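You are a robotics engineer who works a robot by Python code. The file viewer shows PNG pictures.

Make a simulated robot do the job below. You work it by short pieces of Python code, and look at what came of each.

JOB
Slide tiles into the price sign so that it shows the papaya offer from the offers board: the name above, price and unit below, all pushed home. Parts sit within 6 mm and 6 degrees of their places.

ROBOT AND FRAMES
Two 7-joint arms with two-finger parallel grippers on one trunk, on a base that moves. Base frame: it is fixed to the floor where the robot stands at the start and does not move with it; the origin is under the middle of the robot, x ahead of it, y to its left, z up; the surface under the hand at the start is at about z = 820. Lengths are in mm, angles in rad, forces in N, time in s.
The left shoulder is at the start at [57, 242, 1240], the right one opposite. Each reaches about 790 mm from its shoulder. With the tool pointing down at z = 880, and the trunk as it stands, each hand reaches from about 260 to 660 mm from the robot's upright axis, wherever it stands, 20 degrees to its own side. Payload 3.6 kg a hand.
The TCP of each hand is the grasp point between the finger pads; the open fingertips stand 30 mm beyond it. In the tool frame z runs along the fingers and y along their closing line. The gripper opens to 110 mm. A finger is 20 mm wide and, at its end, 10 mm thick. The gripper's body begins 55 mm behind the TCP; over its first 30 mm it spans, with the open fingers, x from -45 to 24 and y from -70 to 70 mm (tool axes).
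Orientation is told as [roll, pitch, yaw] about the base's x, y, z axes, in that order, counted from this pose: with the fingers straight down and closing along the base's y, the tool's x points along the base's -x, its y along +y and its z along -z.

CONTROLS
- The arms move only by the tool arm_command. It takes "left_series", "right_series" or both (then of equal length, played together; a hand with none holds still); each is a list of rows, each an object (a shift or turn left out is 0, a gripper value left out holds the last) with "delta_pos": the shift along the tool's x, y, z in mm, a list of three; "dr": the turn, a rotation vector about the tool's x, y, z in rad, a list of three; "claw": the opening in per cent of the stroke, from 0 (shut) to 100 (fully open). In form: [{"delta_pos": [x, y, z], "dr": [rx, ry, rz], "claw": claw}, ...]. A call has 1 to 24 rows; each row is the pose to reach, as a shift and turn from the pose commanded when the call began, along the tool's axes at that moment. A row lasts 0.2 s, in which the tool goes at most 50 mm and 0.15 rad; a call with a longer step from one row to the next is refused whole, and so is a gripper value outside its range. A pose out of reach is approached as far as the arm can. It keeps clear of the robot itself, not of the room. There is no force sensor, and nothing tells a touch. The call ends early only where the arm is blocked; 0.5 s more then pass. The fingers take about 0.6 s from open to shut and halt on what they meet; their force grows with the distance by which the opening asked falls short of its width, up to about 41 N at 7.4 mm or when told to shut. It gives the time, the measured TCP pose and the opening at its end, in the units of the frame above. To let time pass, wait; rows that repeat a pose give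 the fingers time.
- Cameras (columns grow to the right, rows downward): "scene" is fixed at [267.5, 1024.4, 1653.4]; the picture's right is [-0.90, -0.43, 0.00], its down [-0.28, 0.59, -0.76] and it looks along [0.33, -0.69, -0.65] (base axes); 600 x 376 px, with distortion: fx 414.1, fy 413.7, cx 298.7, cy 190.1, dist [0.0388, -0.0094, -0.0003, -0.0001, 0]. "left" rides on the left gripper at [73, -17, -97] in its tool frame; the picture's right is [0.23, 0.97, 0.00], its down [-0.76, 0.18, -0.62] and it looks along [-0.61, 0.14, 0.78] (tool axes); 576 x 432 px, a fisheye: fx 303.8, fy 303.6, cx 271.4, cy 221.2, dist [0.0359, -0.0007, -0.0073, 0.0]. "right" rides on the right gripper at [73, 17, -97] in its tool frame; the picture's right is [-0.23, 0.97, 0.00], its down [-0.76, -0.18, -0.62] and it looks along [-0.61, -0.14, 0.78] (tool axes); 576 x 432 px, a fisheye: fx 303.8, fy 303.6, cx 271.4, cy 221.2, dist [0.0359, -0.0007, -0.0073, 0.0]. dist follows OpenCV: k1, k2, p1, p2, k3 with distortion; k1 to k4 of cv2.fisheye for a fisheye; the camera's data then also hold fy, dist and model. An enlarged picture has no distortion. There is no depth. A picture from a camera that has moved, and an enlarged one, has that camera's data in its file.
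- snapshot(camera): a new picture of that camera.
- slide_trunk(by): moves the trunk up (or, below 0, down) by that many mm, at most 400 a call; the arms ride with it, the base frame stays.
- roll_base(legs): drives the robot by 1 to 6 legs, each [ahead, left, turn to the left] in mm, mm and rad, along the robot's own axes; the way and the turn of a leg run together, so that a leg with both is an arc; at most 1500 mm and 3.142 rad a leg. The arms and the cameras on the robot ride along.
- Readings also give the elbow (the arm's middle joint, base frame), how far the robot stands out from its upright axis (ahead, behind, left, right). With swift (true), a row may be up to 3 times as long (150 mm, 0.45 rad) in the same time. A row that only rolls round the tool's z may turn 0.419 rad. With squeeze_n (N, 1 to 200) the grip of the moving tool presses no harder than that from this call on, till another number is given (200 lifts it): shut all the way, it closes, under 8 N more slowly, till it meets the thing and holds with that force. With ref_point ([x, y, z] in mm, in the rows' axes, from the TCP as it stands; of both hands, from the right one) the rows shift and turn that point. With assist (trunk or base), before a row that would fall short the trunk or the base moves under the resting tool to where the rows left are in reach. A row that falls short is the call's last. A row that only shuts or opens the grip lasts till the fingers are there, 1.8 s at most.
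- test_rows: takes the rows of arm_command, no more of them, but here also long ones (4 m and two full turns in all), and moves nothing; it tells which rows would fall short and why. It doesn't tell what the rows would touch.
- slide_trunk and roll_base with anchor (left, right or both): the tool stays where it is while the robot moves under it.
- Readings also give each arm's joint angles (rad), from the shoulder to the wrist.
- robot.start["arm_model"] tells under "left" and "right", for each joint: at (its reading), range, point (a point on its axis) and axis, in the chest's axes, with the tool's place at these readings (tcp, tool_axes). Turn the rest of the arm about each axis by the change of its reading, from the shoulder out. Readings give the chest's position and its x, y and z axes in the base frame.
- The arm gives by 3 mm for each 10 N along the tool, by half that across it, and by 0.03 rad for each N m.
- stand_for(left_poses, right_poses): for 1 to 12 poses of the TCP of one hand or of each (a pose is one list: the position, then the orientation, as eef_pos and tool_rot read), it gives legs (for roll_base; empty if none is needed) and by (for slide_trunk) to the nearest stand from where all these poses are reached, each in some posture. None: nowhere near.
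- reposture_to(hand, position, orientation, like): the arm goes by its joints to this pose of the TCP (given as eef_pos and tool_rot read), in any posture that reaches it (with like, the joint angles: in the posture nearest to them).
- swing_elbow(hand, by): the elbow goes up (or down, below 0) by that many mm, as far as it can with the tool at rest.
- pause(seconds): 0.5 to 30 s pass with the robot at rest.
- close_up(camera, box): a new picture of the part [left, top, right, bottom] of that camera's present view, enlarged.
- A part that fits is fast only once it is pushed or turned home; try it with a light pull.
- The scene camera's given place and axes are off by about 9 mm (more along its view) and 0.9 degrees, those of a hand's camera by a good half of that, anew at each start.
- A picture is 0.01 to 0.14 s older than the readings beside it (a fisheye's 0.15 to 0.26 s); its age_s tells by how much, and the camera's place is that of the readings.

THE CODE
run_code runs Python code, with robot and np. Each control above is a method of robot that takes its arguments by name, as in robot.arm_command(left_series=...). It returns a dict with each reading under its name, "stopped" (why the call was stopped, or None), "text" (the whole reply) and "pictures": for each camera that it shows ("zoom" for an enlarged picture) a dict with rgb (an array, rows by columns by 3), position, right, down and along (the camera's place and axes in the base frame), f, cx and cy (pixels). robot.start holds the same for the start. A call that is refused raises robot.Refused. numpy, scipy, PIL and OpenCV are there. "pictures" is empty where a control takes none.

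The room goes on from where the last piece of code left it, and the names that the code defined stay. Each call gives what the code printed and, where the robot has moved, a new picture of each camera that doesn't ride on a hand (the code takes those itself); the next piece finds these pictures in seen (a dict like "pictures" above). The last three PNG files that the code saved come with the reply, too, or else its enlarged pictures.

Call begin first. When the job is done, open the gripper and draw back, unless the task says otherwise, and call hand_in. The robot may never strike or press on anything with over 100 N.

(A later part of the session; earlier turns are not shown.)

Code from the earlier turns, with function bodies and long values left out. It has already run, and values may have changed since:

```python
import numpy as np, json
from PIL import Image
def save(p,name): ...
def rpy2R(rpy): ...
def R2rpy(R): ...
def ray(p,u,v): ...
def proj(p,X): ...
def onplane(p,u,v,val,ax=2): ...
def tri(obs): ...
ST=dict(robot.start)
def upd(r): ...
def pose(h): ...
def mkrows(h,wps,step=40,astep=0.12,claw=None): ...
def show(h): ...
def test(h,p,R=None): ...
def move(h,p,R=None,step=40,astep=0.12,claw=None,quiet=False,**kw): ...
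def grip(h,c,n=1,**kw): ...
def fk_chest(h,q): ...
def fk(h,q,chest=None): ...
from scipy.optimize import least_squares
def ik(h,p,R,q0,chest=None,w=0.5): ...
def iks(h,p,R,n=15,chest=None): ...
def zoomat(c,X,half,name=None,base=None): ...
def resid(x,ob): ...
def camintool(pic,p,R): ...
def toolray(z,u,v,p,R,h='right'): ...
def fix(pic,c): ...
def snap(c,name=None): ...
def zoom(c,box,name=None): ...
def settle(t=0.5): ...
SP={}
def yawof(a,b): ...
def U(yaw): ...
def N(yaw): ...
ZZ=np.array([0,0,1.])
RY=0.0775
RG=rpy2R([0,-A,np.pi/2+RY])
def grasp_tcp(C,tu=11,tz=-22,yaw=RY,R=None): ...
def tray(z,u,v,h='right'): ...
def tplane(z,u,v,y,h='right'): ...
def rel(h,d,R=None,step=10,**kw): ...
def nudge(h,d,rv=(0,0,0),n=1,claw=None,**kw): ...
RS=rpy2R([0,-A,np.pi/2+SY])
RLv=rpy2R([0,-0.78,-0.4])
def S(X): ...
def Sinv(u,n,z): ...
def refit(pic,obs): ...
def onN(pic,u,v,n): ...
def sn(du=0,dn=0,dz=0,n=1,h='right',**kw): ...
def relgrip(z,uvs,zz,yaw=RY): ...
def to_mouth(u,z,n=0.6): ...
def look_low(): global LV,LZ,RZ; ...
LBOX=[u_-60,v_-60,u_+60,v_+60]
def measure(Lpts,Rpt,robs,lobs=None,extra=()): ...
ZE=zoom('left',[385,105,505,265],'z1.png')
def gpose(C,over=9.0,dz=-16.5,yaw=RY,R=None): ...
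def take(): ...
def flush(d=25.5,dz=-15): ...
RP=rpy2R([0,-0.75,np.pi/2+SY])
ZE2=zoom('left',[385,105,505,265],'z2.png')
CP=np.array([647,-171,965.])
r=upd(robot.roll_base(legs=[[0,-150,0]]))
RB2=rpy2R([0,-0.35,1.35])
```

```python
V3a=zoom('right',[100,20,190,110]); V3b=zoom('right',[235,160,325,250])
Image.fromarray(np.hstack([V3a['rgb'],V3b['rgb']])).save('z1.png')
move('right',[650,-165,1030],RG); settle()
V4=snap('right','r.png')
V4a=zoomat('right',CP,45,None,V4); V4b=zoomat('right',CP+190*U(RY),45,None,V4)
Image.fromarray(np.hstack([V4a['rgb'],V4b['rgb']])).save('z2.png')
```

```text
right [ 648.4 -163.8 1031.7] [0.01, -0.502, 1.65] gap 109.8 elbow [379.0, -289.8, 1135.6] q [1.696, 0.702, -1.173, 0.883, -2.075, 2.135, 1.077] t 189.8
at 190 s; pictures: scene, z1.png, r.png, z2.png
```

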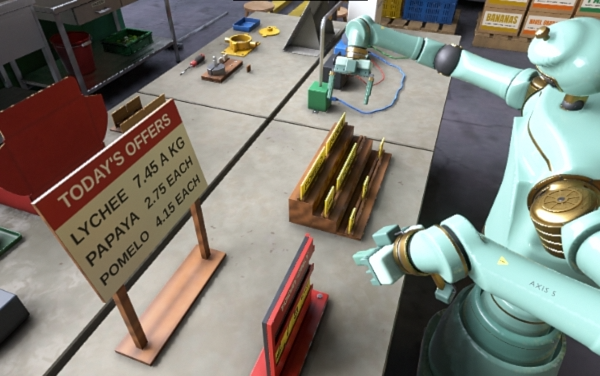

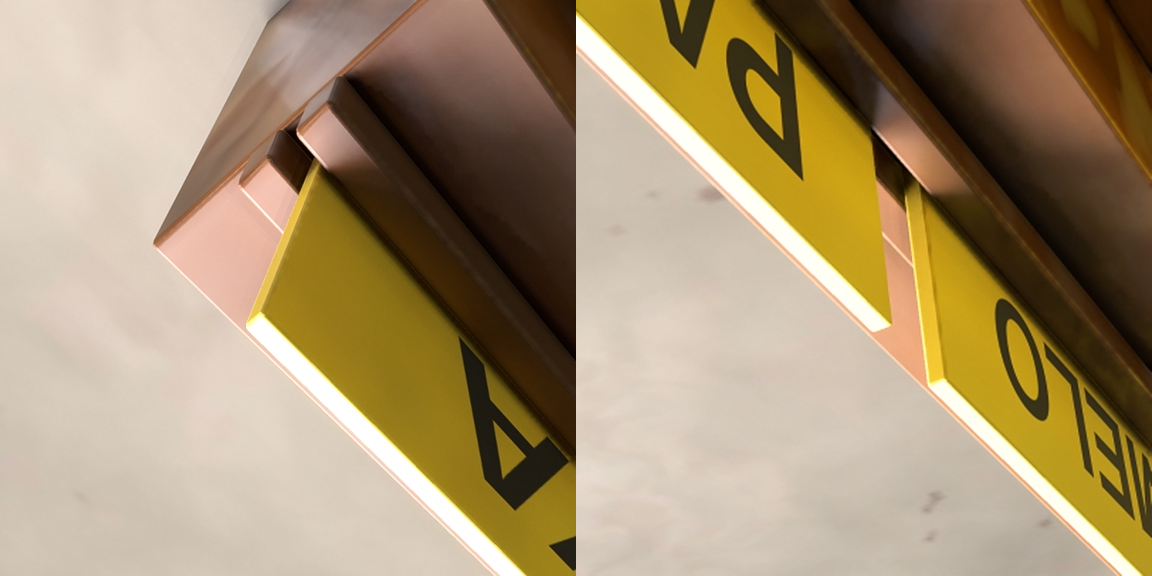

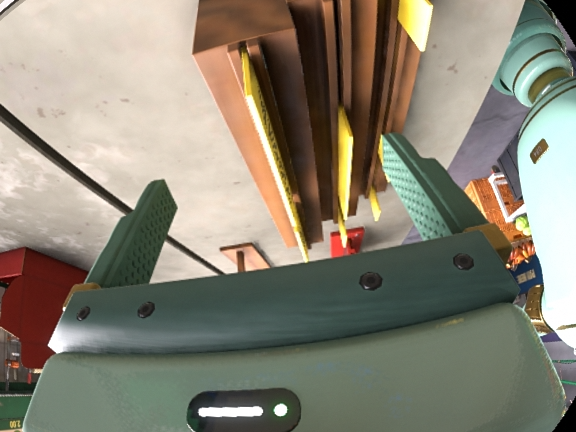

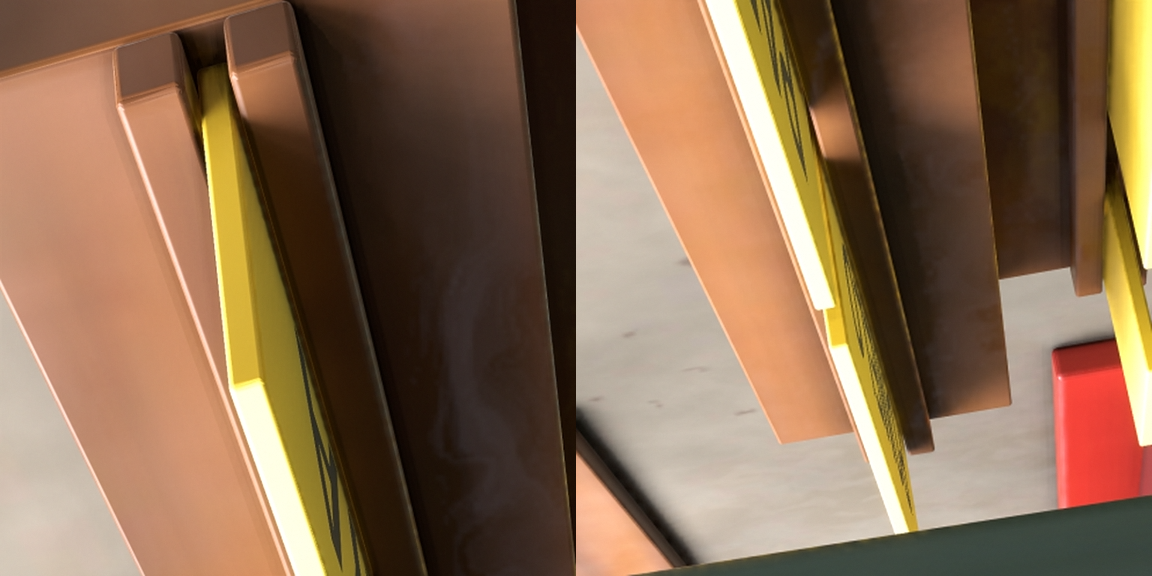

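```python
PT={'Rf':[(V3a,261,314),(V4a,261,381)],'Rb':[(V3a,247,326),(V4a,231,388)],'Lf':[(V3b,891-576,324),(V4b,835-576,307)],'Lb':[(V3b,875-576,332),(V4b,816-576,310)]}
PP={}
for k,v in PT.items(): PP[k],e=tri(v); print(k,PP[k],e)
CP=(PP['Rf']+PP['Rb'])/2; CL=(PP['Lf']+PP['Lb'])/2; print(np.linalg.norm(CL-CP),yawof(CP,CL))
GP=gpose(CP,over=40,dz=-18); print(GP)
move('right',GP+ZZ*45,RG,claw=15)
move('right',GP,RG,step=15); settle()
W=snap('right','r.png'); RZ=zoom('right',[185,90,365,270],'z2.png')
```

```text
Rf [ 651.91 -159.63  959.98] [0.08, 0.08]
Rb [ 654.97 -159.25  959.67] [0.17, 0.17]
Lf [637.06  34.83 960.7 ] [0.19, 0.19]
Lb [640.43  36.35 960.14] [0.16, 0.16]
195.5830160630931 0.07519618920293401
[ 652.13 -142.65  963.36]
right [ 652.4 -143.9 1007.5] [-0.001, -0.503, 1.648] gap 17.1 elbow [378.7, -284.0, 1119.2] q [1.632, 0.681, -1.133, 0.925, -2.066, 2.051, 1.162] t 191.8
right [ 653.  -143.1  964.6] [-0.001, -0.503, 1.648] gap 17.1 elbow [377.3, -284.9, 1099.1] q [1.539, 0.679, -1.112, 0.932, -2.051, 1.958, 1.176] t 192.9
at 193 s; pictures: scene, r.png, z2.png
```

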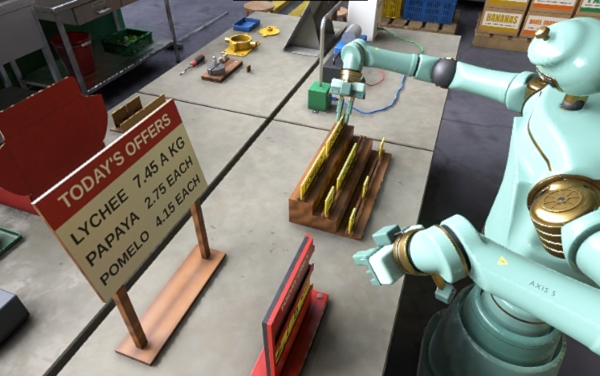

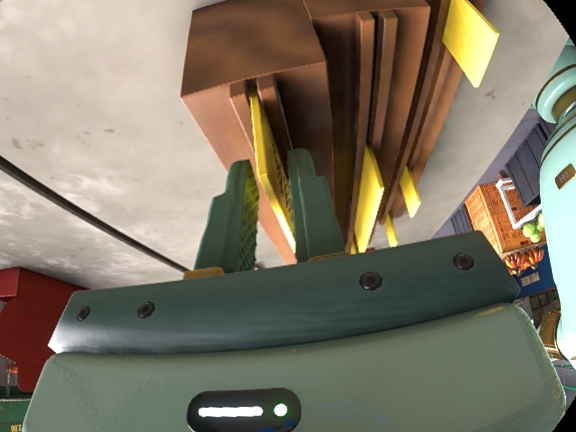

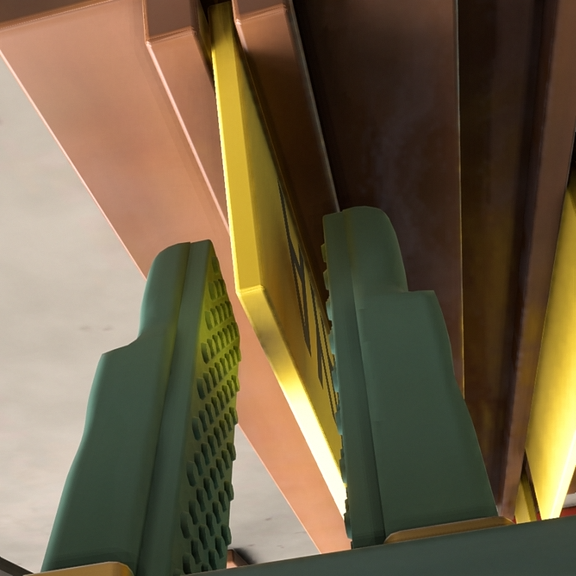

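```python
relgrip(RZ,[(237,291),(262,286)],959.8)
p,R=RZ['tool']; Cc=(onplane(RZ,237,291,959.8)+onplane(RZ,262,286,959.8))/2; d=gpose(Cc,over=40,R=R)-p; print(d)
nudge('right',(d@N(RY))*N(RY))
grip('right',0); settle(); show('right')
nudge('right',[0,0,25],n=6); settle()
RZ=zoom('right',[185,60,365,240],'z2.png')
nudge('right',[0,0,70],n=4); settle()
W=snap('right','r.png')
```

```text
[ 656.08 -161.22  959.8 ] tool [18.33 -1.78 -4.45] from lead corner u,n,z [-41.4    1.74  16.61]
[ 652.99 -161.44  959.8 ] tool [18.31  1.32 -4.44] from lead corner u,n,z [-41.37  -1.36  16.61]
[ 0.29 -1.37  0.11]
right [ 653.  -143.3  964.7] [-0.001, -0.501, 1.648] gap 17.1 elbow [376.1, -285.3, 1096.2] q [1.539, 0.679, -1.112, 0.932, -2.051, 1.958, 1.178] t 193.7
gap 2.7 None
right [ 653.1 -143.2  964.2] [-0.001, -0.503, 1.649] gap 2.7 elbow [377.7, -287.3, 1099.8] q [1.541, 0.675, -1.114, 0.925, -2.051, 1.96, 1.169] t 194.8
right [ 654.2 -142.2  987.9] [-0.003, -0.5, 1.648] gap 2.7 elbow [380.0, -285.4, 1112.3] q [1.592, 0.679, -1.127, 0.929, -2.056, 2.005, 1.173] t 196.5
right [ 652.3 -142.6 1059.1] [-0.001, -0.5, 1.646] gap 2.7 elbow [380.8, -280.7, 1150.2] q [1.754, 0.661, -1.189, 0.88, -2.072, 2.149, 1.131] t 198.2
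at 199 s; pictures: scene, z2.png, r.png
```

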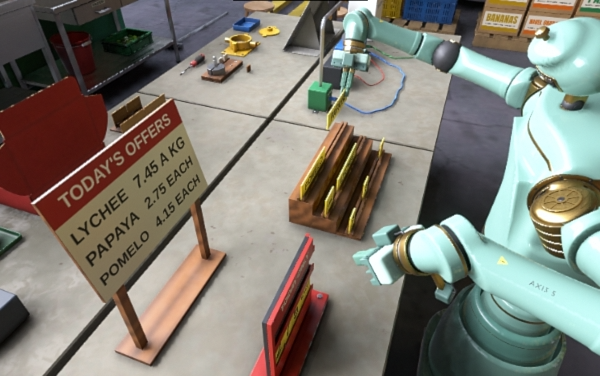

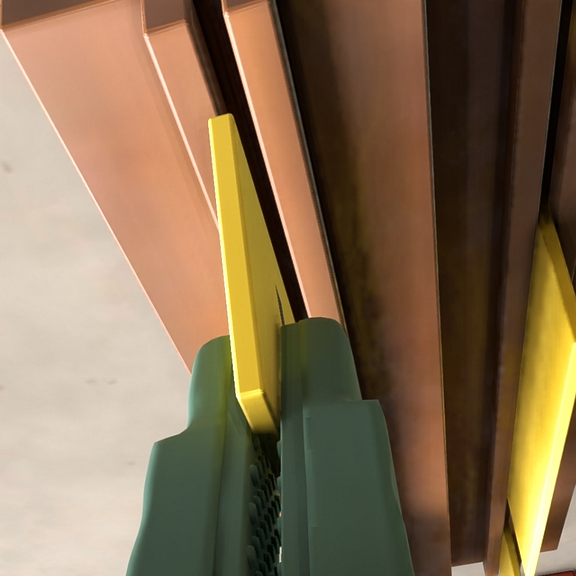

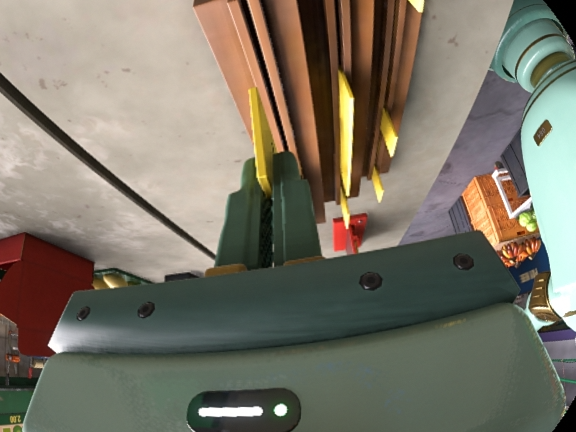

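```python
move('right',[535,-50,1060],RG)
r=upd(robot.roll_base(legs=[[0,150,0]])); print(ST['robot x, y, heading'],r['stopped']); show('right'); show('left')
RLu=rpy2R([0,-0.78,-0.45])
test('left',[385,575,1032],RLu)
```

```text
right [ 537.   -49.7 1059.1] [-0.002, -0.5, 1.647] gap 2.7 elbow [353.8, -321.3, 1102.6] q [1.511, 0.806, -0.939, 1.679, -2.044, 2.03, 1.784] t 200.6
[-17.4, 251.6, 0.085] None
right [ 523.1   97.5 1057.3] [-0.001, -0.503, 1.646] gap 2.7 elbow [341.2, -171.2, 1101.9] q [1.511, 0.806, -0.939, 1.677, -2.044, 2.03, 1.784] t 202.2
left [ 348.8  680.2 1090.9] [0.007, -0.782, -0.41] gap 0.0 elbow [-60.7, 778.4, 1222.4] q [1.175, 2.023, -0.841, 2.276, 2.267, -0.915, 0.028] t 202.2
every row is in reach
at 202 s; pictures: scene
```

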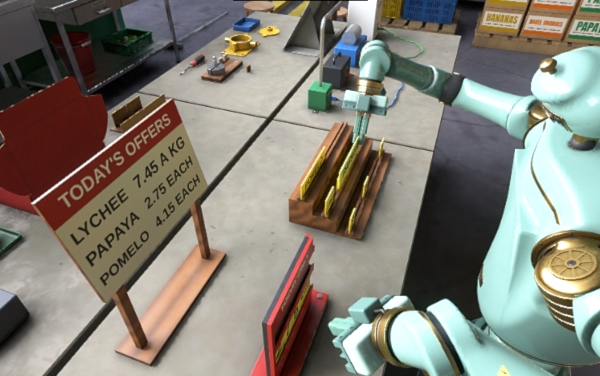

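```python
move('left',[385,575,1032],RLu)
move('right',Sinv(-240,0,1040),RS)
move('right',Sinv(-198,0.3,1013),RS,step=15); settle(); print(S(pose('right')[0]))
LV=snap('left','l.png')
LZ=zoomat('left',Sinv(-15,0,980),60,'z1.png',LV)
u_,v_=proj(LV,Sinv(-15,0,980))[0]; LBOX=[u_-60,v_-60,u_+60,v_+60]
for k in ('B2','B5','B7','B4'): print(k,proj(LZ,SP[k]))
W=snap('right'); RZ=zoom('right',[205,70,365,230],'z2.png')
```

```text
left [ 384.   575.6 1033.9] [-0.004, -0.781, -0.445] gap 0.0 elbow [33.0, 808.1, 1164.8] q [0.895, 1.662, -0.625, 2.466, 1.651, -0.97, 0.674] t 203.5
right [ 510.4  242.3 1040. ] [-0.003, -0.499, 1.648] gap 2.7 elbow [385.6, -79.0, 1082.5] q [1.506, 0.464, -1.004, 1.656, -2.178, 1.92, 2.093] t 204.8
right [ 507.6  283.1 1011. ] [-0.003, -0.501, 1.648] gap 2.7 elbow [391.3, -46.2, 1067.2] q [1.466, 0.367, -1.04, 1.618, -2.232, 1.855, 2.152] t 206.0
[-198.35    0.65 1011.1 ]
B2 [[392.39 124.97]]
B5 [[400.11  87.4 ]]
B7 [[379.76 189.37]]
B4 [[388.69 152.17]]
at 206 s; pictures: scene, l.png, z1.png, z2.png
```

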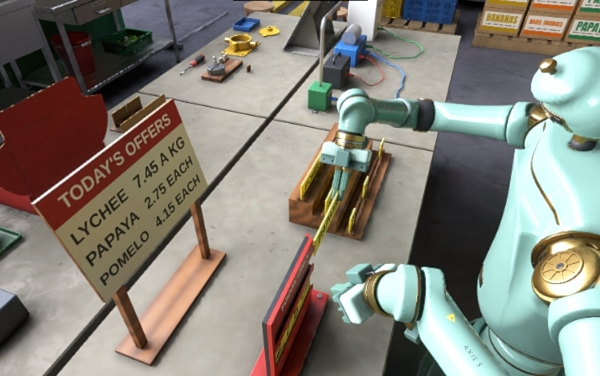

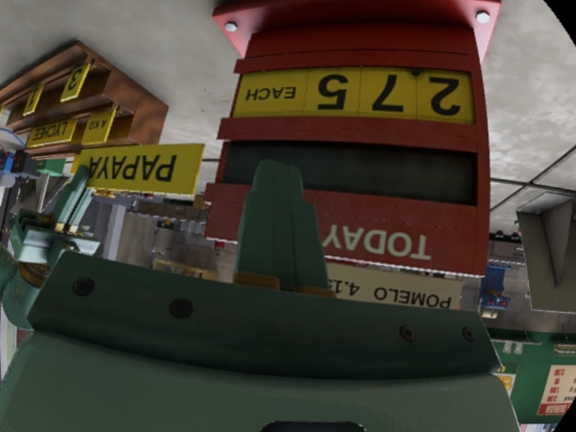

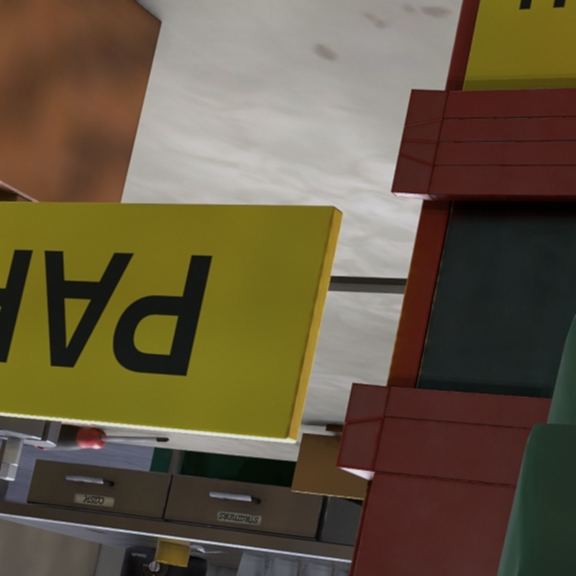

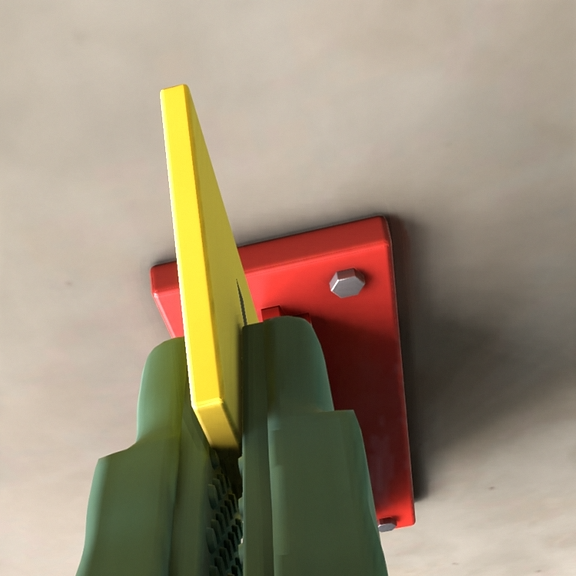

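```python
UOBS={'B5':(412,89),'B7':(391,192)}
qL=refit(LZ,UOBS)
for uv in ((334,206),(290,436),(0,201),(0,413)): print(onN(qL,*uv,-1.5))
for uv in ((352,383),(337,466)): print(onN(qL,*uv,-6.2))
sn(10,0,0,n=3); settle()
LZ=zoom('left',LBOX,'z1.png')
SZ=zoom('scene',[280,215,360,290],'z2.png')
print(proj(SZ,[SP['B7'],SP['B5'],SP['A5'],Sinv(0,-6.2,1005),Sinv(-10,0,1010)]))
```

```text
refit [-0.75 -2.17 -0.02] res 0.5
[-16.43  -1.5  957.22]
[ -15.75   -1.5  1006.04]
[-109.2    -1.5   956.54]
[ -93.99   -1.5  1006.52]
[ -0.31  -6.2  995.55]
[   0.02   -6.2  1012.1 ]
right [ 506.3  292.4 1011.6] [-0.003, -0.499, 1.647] gap 2.7 elbow [394.8, -38.9, 1071.1] q [1.475, 0.34, -1.047, 1.599, -2.239, 1.852, 2.162] t 207.4
  S [-188.68    0.1  1011.6 ]
[[282.73 222.83]
 [281.62 255.18]
 [278.55 324.67]
 [286.12 146.43]
 [280.32 117.67]]
at 208 s; pictures: scene, z1.png, z2.png
```

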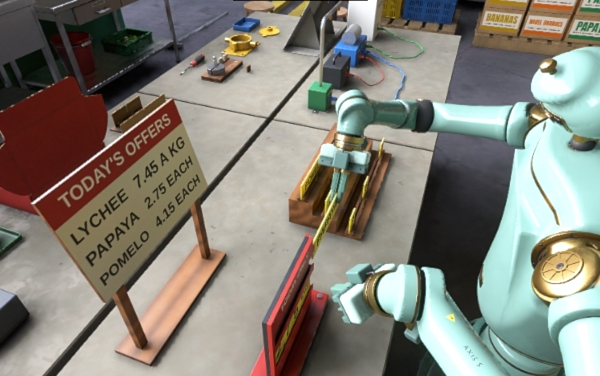

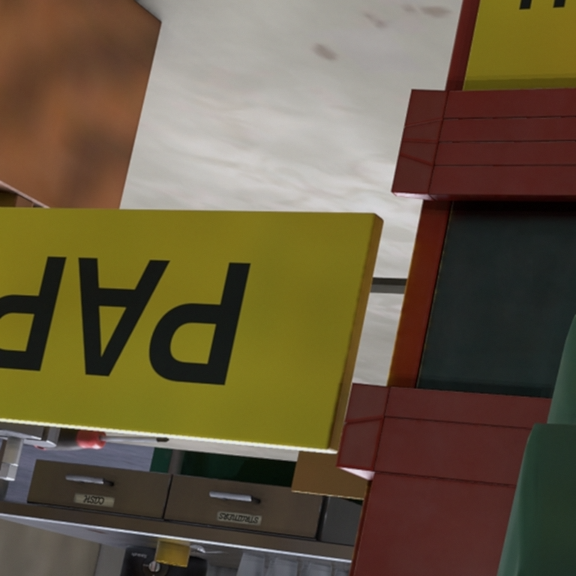

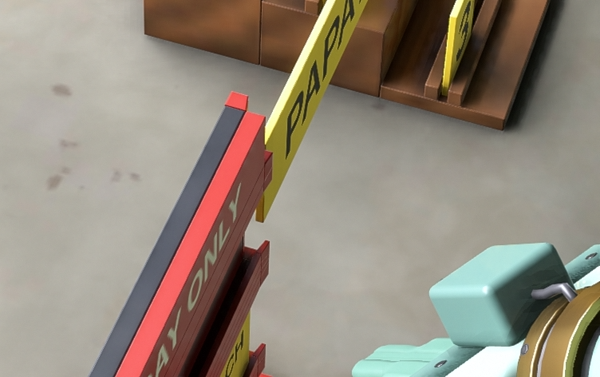

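```python
qL=refit(LZ,UOBS)
SP['C5']=Sinv(*onN(qL,352,383,-6.2)); 
def refit2(pic,obs,w=0.05):
    q=dict(pic); p0=np.array(pic['position'])
    def f(x):
        q['position']=p0+x
        return np.concatenate([(proj(q,[SP[k] for k in obs])-np.array(list(obs.values()))).ravel(),w*x])
    s=least_squares(f,np.zeros(3)); q['position']=p0+s.x; print('refit',s.x,'res',s.fun[:-3].round(1)); return q
qS=refit2(SZ,{'B7':(269,241),'B5':(268,273),'A5':(266,344),'C5':(272,178)},w=0.2)
X,e=tri([(qL,375,213),(qS,262,222)]); print(S(X),e)
n=S(X)[1]
for uv in ((375,213),(328,447),(0,208),(0,418)): print(onN(qL,*uv,n))
im=Image.fromarray(SZ['rgb']).crop((220,140,320,360)).resize((400,880),Image.BICUBIC); im.save('z1.png')
```

```text
refit [-0.48 -1.76  0.07] res 0.5
refit [ -1.4  -11.12   0.61] res [ 0.2 -0.1  0.3  0.2 -0.3 -1.4 -0.1  1.2]
[ -7.14  -0.26 958.13] [0.01, 0.01]
[ -7.13  -0.26 958.12]
[  -7.21   -0.26 1007.33]
[-110.21   -0.26  957.72]
[ -95.08   -0.26 1007.4 ]
at 208 s; pictures: z1.png
```

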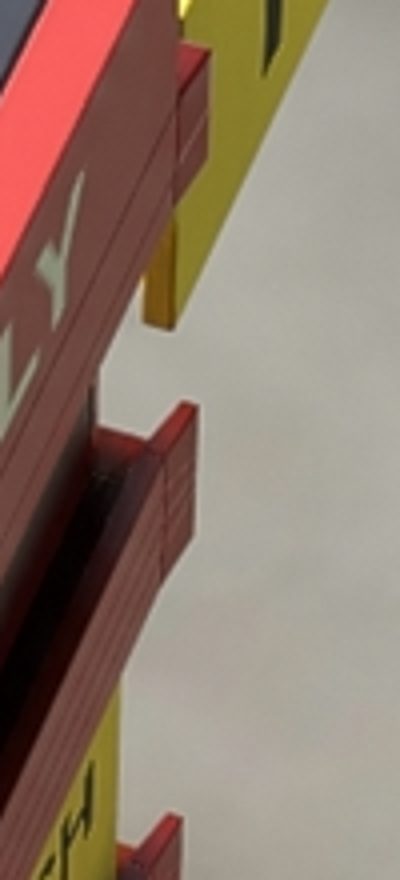

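```python
sn(2,-0.6,-6.7,n=3); settle()
LZ=zoom('left',LBOX,'z1.png')
SZ=zoom('scene',[280,215,360,290])
im=Image.fromarray(SZ['rgb']).crop((220,140,320,360)).resize((400,880),Image.BICUBIC); im.save('z2.png')
```

```text
right [ 506.5  296.1 1005.9] [0.0, -0.5, 1.646] gap 2.7 elbow [392.2, -38.1, 1066.6] q [1.461, 0.335, -1.051, 1.599, -2.246, 1.84, 2.166] t 208.7
  S [-185.01    0.59 1005.9 ]
at 209 s; pictures: scene, z1.png, z2.png
```

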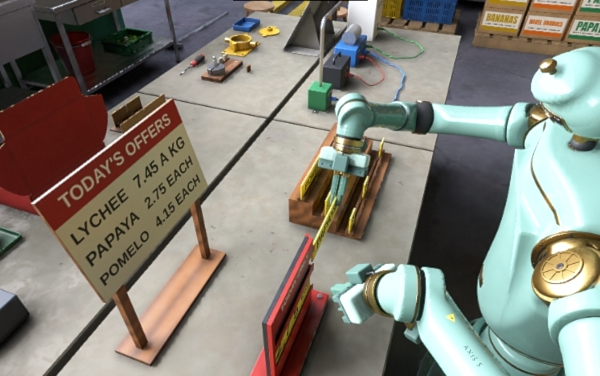

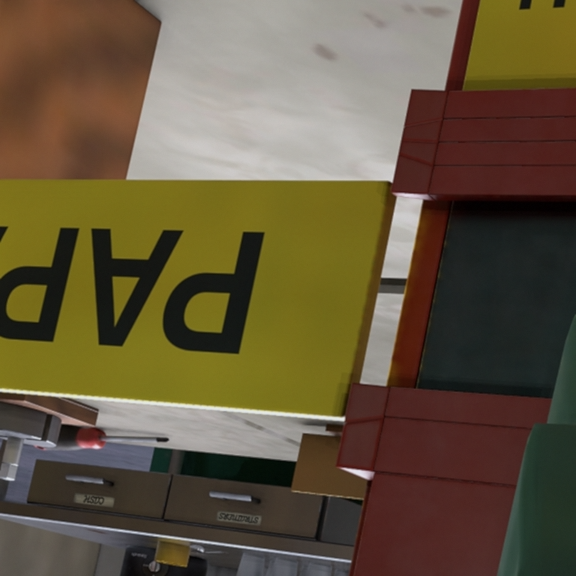

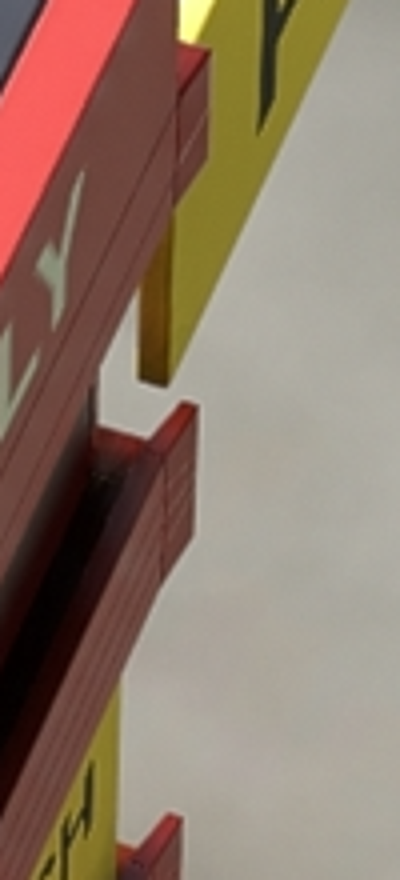

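```python
qL=refit(LZ,UOBS)
qS=refit2(SZ,{'B7':(269.5,241.2),'A5':(265.5,344.5)},w=0.2)
X,e=tri([(qL,389,181),(qS,168/4+220,387/4+140)]); print(S(X),e)
n=S(X)[1]
P=[onN(qL,*uv,n) for uv in ((389,181),(343,414),(0,179),(0,389))]; print(P)
dn=-(n+1.5); dz=975.8-(P[0][2]+P[1][2])/2; print(dn,dz)
if abs(dn)<1.5 and abs(dz)<1.5:
    sn(2,dn,dz); sn(23,n=8); settle()
LZ=zoom('left',LBOX,'z1.png'); RZ=zoom('right',[205,70,365,230],'z2.png')
```

```text
refit [-0.48 -1.77  0.05] res 0.5
refit [-1.89 -9.77  3.16] res [-0.2  0.9  0.3 -1.1]
[ -4.96  -1.01 951.64] [0.23, 0.23]
[array([ -4.73,  -1.01, 951.55]), array([  -4.68,   -1.01, 1000.56]), array([-111.43,   -1.01,  950.87]), array([ -96.2 ,   -1.01, 1000.93])]
-0.49382584654520545 -0.25503349653172336
right [ 505.8  295.7 1005.6] [-0.003, -0.502, 1.648] gap 2.7 elbow [391.8, -37.3, 1067.2] q [1.461, 0.332, -1.052, 1.599, -2.248, 1.838, 2.169] t 209.9
  S [-185.35   -0.14 1005.6 ]
right [ 502.5  319.1 1006.6] [-0.003, -0.502, 1.648] gap 2.7 elbow [394.1, -14.7, 1066.8] q [1.47, 0.271, -1.066, 1.559, -2.265, 1.826, 2.194] t 212.0
  S [-161.77   -1.61 1006.6 ]
at 212 s; pictures: scene, z1.png, z2.png
```

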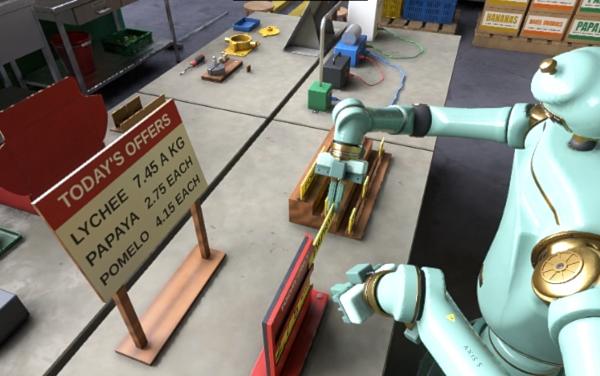

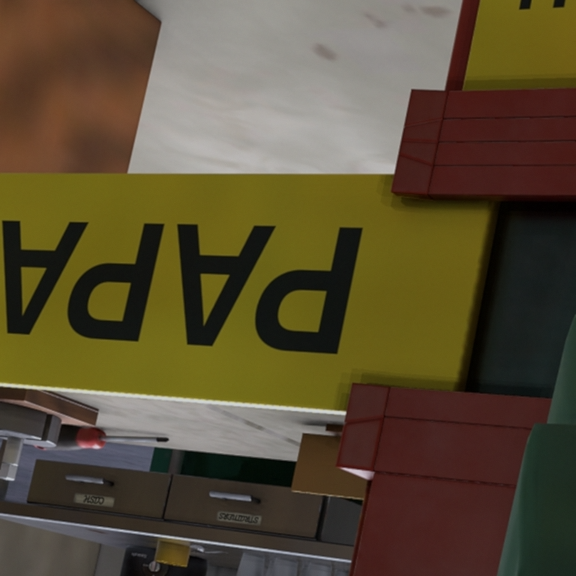

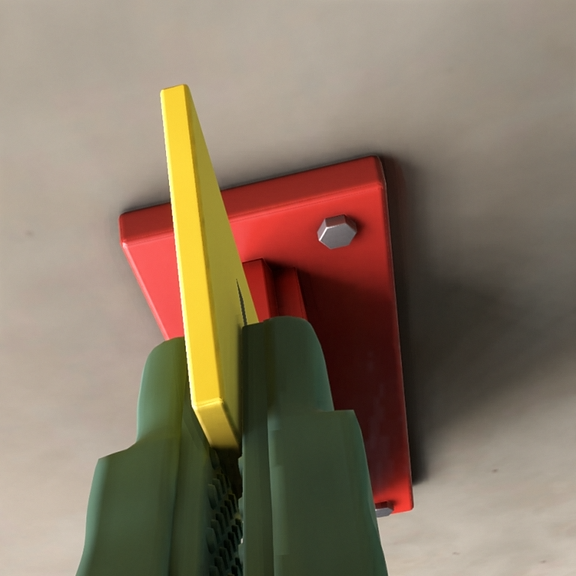

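```python
sn(55,0,0.2,n=12); settle()
LZ=zoom('left',LBOX,'z1.png'); RZ=zoom('right',[205,70,365,230],'z2.png')
```

```text
right [ 498.4  374.5 1006.1] [0.0, -0.497, 1.652] gap 2.7 elbow [399.4, 31.2, 1073.5] q [1.503, 0.112, -1.098, 1.422, -2.293, 1.794, 2.227] t 215.1
  S [-106.22   -1.38 1006.1 ]
at 216 s; pictures: scene, z1.png, z2.png
```

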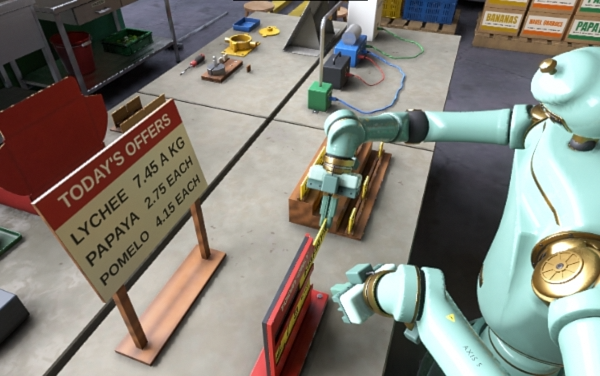

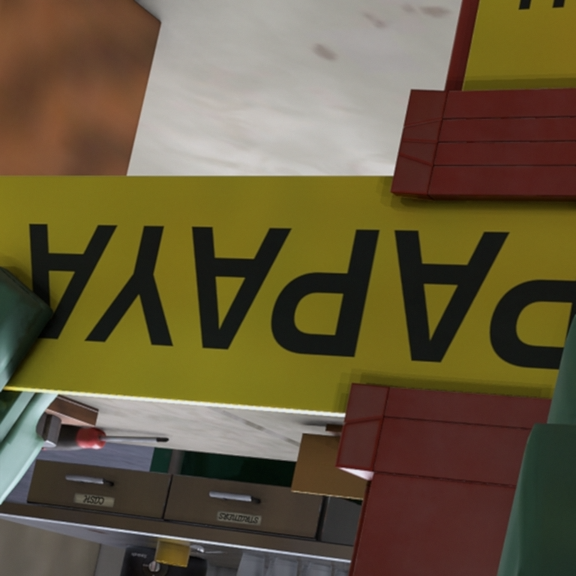

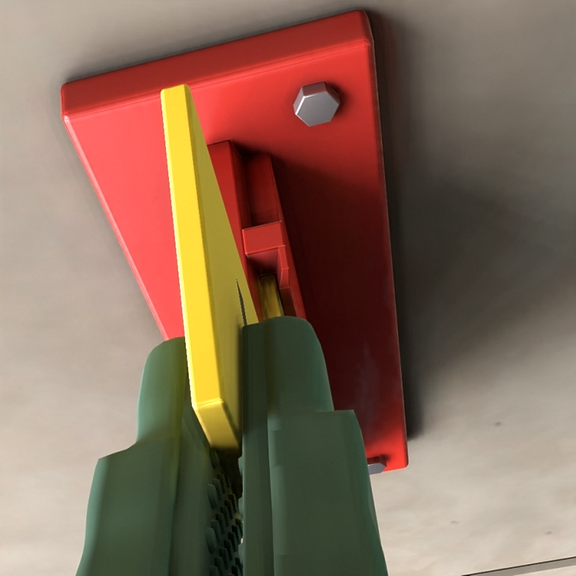

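```python
sn(70,0.3,0,n=14); settle()
LZ=zoom('left',LBOX,'z1.png'); RZ=zoom('right',[205,70,365,230],'z2.png'); snap('left','l.png')
```

```text
right [ 493.6  442.5 1005.3] [0.0, -0.503, 1.648] gap 2.7 elbow [391.0, 96.6, 1092.2] q [1.541, -0.098, -1.121, 1.192, -2.313, 1.735, 2.239] t 218.7
  S [ -38.05   -0.87 1005.3 ]
at 219 s; pictures: scene, z1.png, z2.png, l.png
```

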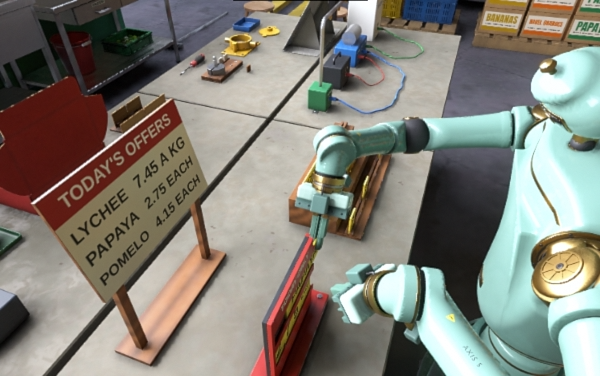

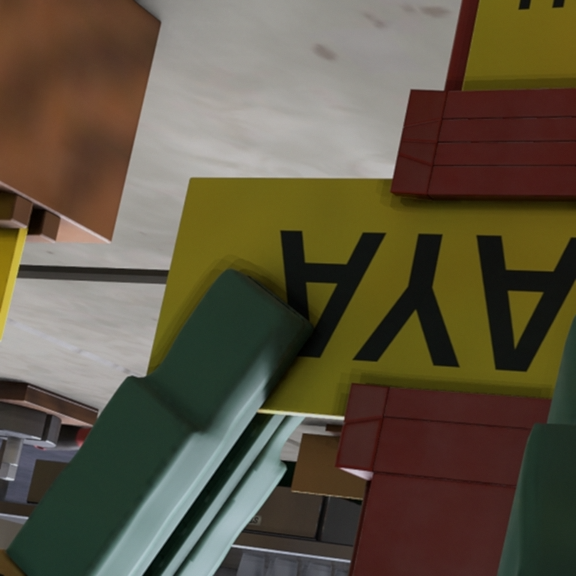

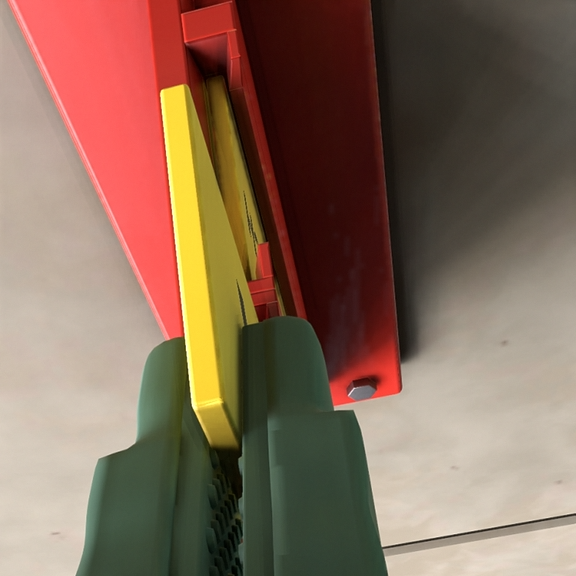

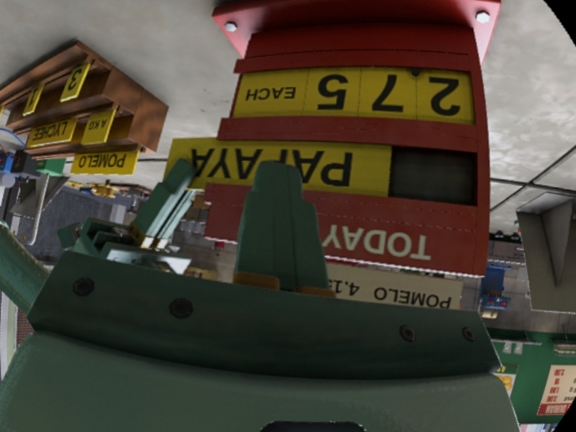

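```python
qL=refit(LZ,UOBS); print(onN(qL,190,178,-1.5))
grip('right',12)
sn(-65,0,0,n=6)
move('right',Sinv(-105,0,991),RP,step=10,astep=0.08)
grip('right',0)
move('right',Sinv(-95,0,991),RP,step=5); settle(); print(S(pose('right')[0]))
LZ=zoom('left',LBOX,'z1.png'); RZ=zoom('right',[205,70,365,230],'z2.png')
```

```text
refit [-0.52 -1.88  0.14] res 0.5
[-55.24  -1.5  951.  ]
gap 12.9 None
right [ 498.8  379.7 1007.3] [0.0, -0.505, 1.648] gap 12.9 elbow [397.3, 36.5, 1072.6] q [1.494, 0.098, -1.086, 1.412, -2.309, 1.799, 2.225] t 221.5
  S [-101.06   -0.58 1007.3 ]
right [498.8 374.9 989.6] [0.008, -0.749, 1.644] gap 12.9 elbow [381.6, 12.7, 1019.5] q [1.295, 0.164, -0.946, 1.511, -2.26, 1.614, 2.213] t 222.8
gap 0.1 None
right [500.7 386.1 989.1] [-0.004, -0.744, 1.654] gap 0.1 elbow [385.0, 22.3, 1019.0] q [1.307, 0.134, -0.956, 1.485, -2.272, 1.606, 2.22] t 224.2
[-95.13   1.79 989.4 ]
at 225 s; pictures: scene, z1.png, z2.png
```

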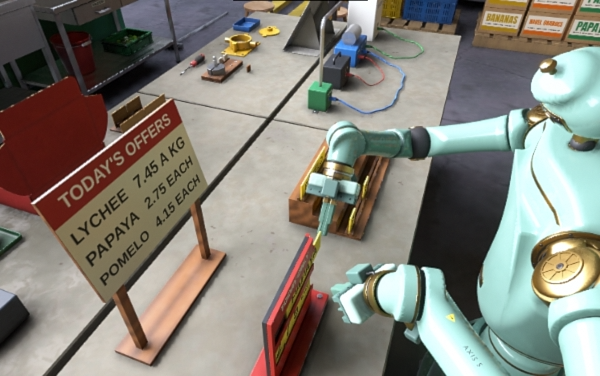

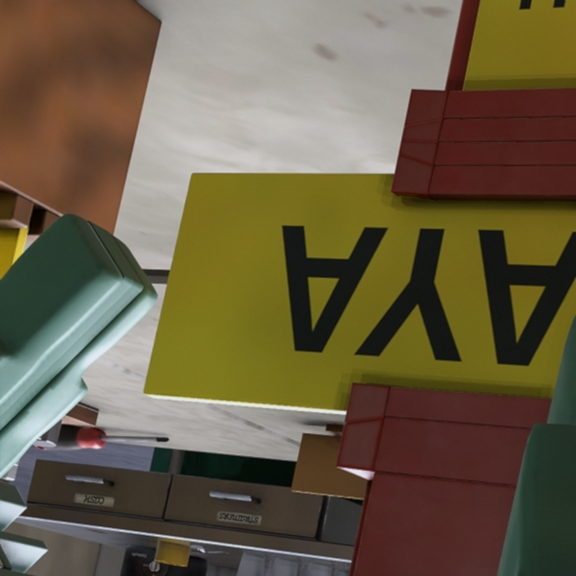

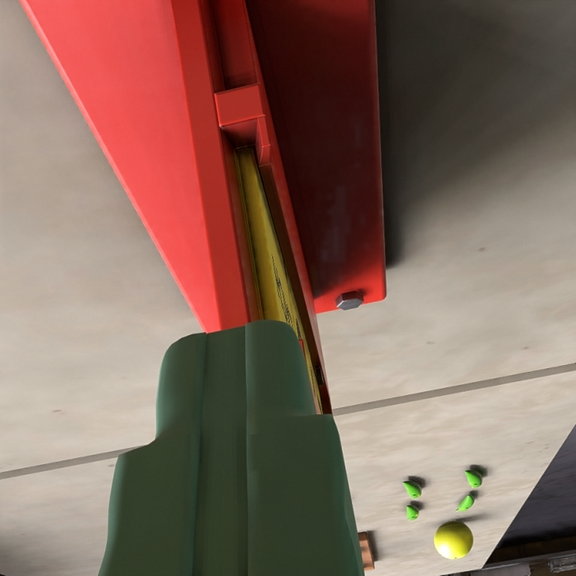

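```python
sn(62,-1,1,n=14); settle()
zoom('left',LBOX,'z3.png')
sn(-12,n=2)
sn(0,15.5,0,n=2,claw=27); settle()
sn(5,0,0,n=2); settle()
LZ=zoom('left',LBOX,'z1.png'); RZ=zoom('right',[225,100,365,240],'z2.png')
```

```text
right [495.5 449.1 992.2] [-0.004, -0.744, 1.654] gap 0.1 elbow [379.9, 78.4, 1031.5] q [1.353, -0.04, -0.991, 1.311, -2.307, 1.552, 2.246] t 227.9
  S [-31.62   1.54 992.2 ]
right [495.1 435.1 992.1] [-0.004, -0.744, 1.65] gap 0.1 elbow [381.2, 66.9, 1028.4] q [1.342, -0.003, -0.988, 1.353, -2.302, 1.56, 2.248] t 229.1
  S [-45.54   0.05 992.1 ]
right [509.6 436.4 993.3] [-0.003, -0.744, 1.652] gap 30.1 elbow [382.9, 71.0, 1035.8] q [1.367, -0.023, -0.979, 1.267, -2.276, 1.555, 2.19] t 229.9
  S [-45.38  14.61 993.3 ]
right [509.7 442.3 992.9] [-0.005, -0.744, 1.652] gap 30.1 elbow [382.0, 77.0, 1038.9] q [1.37, -0.037, -0.983, 1.251, -2.279, 1.55, 2.192] t 231.1
  S [-39.5   15.17 992.9 ]
at 232 s; pictures: scene, z3.png, z1.png, z2.png
```

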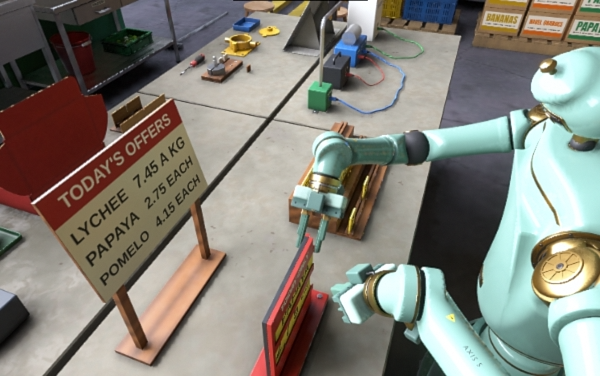

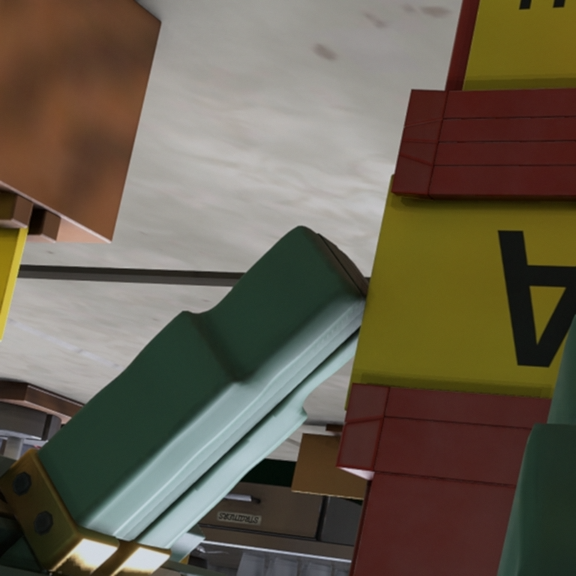

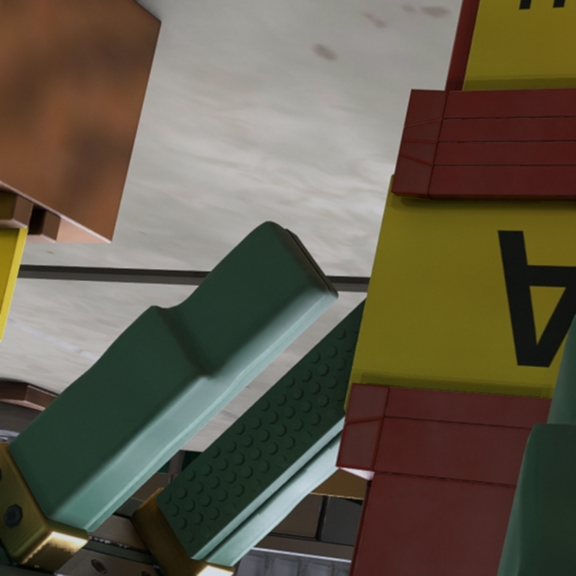

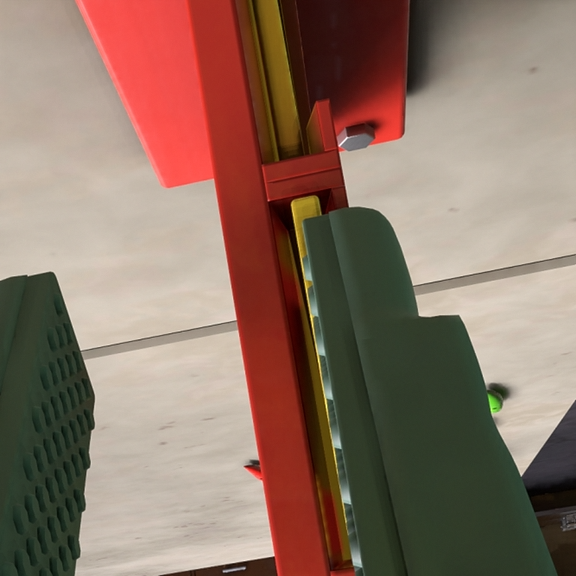

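```python
print(onN(qL,338,294,0),onN(qL,391,175,-1.5))
sn(3,0.7,-0.5)
sn(16,0,0,n=7); settle()
zoom('left',LBOX,'z1.png'); RZ=zoom('right',[225,100,365,240],'z3.png')
ZE3=zoom('left',[385,60,505,220],'z2.png'); ZE3['position']=qL['position']
```

```text
[-12.3    0.   975.47] [ -4.21  -1.5  950.48]
right [510.6 446.  991.6] [-0.005, -0.744, 1.652] gap 30.1 elbow [381.5, 78.0, 1037.2] q [1.372, -0.047, -0.983, 1.237, -2.279, 1.545, 2.19] t 232.1
  S [-35.88  16.35 991.6 ]
right [509.  461.3 991.3] [-0.005, -0.744, 1.652] gap 30.1 elbow [379.8, 93.0, 1043.9] q [1.386, -0.094, -0.988, 1.182, -2.283, 1.529, 2.19] t 233.8
  S [-20.51  15.95 991.3 ]
at 234 s; pictures: scene, z1.png, z3.png, z2.png
```

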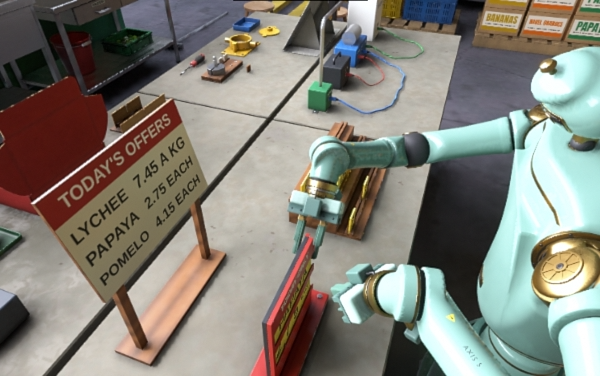

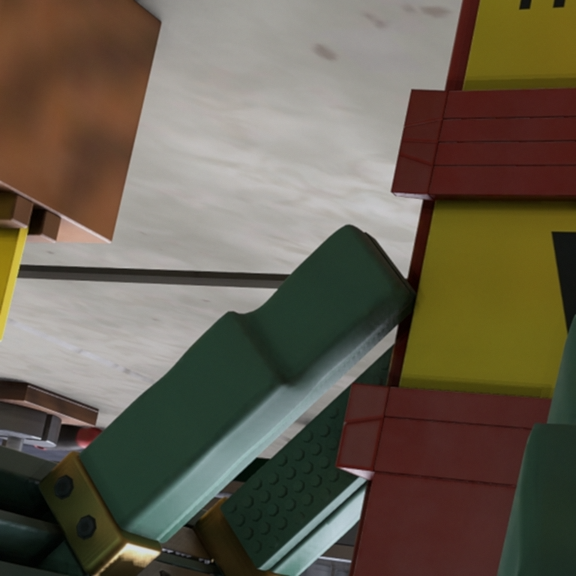

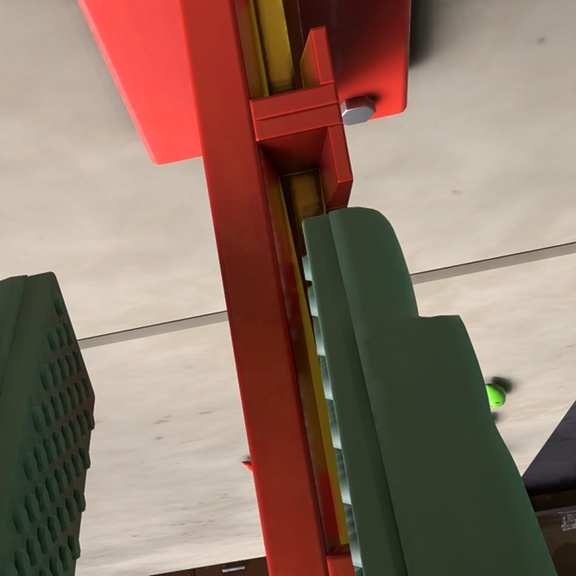

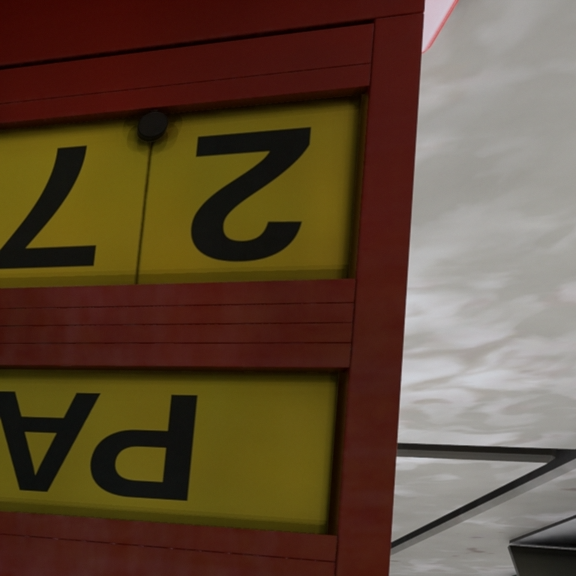

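```python
Za=zoom('left',[450,130,500,190])
sn(2.2,0,0,n=2); settle()
Zb=zoom('left',[450,130,500,190]); zoom('left',LBOX,'z3.png')
sn(-50,n=5); settle()
Zc=zoom('left',[450,130,500,190])
Image.fromarray(np.hstack([Za['rgb'],Zb['rgb'],Zc['rgb']])).save('z2.png')
zoom('left',[190,40,320,210],'z1.png')
```

```text
right [510.4 461.7 991.4] [-0.005, -0.744, 1.652] gap 30.1 elbow [380.6, 96.6, 1046.7] q [1.388, -0.101, -0.99, 1.173, -2.283, 1.527, 2.189] t 235.0
  S [-20.22  17.38 991.4 ]
right [513.1 413.2 991.4] [-0.005, -0.745, 1.652] gap 30.1 elbow [386.3, 48.7, 1030.2] q [1.351, 0.049, -0.976, 1.34, -2.258, 1.567, 2.189] t 236.9
  S [-68.78  16.29 991.4 ]
at 237 s; pictures: scene, z3.png, z2.png, z1.png
```

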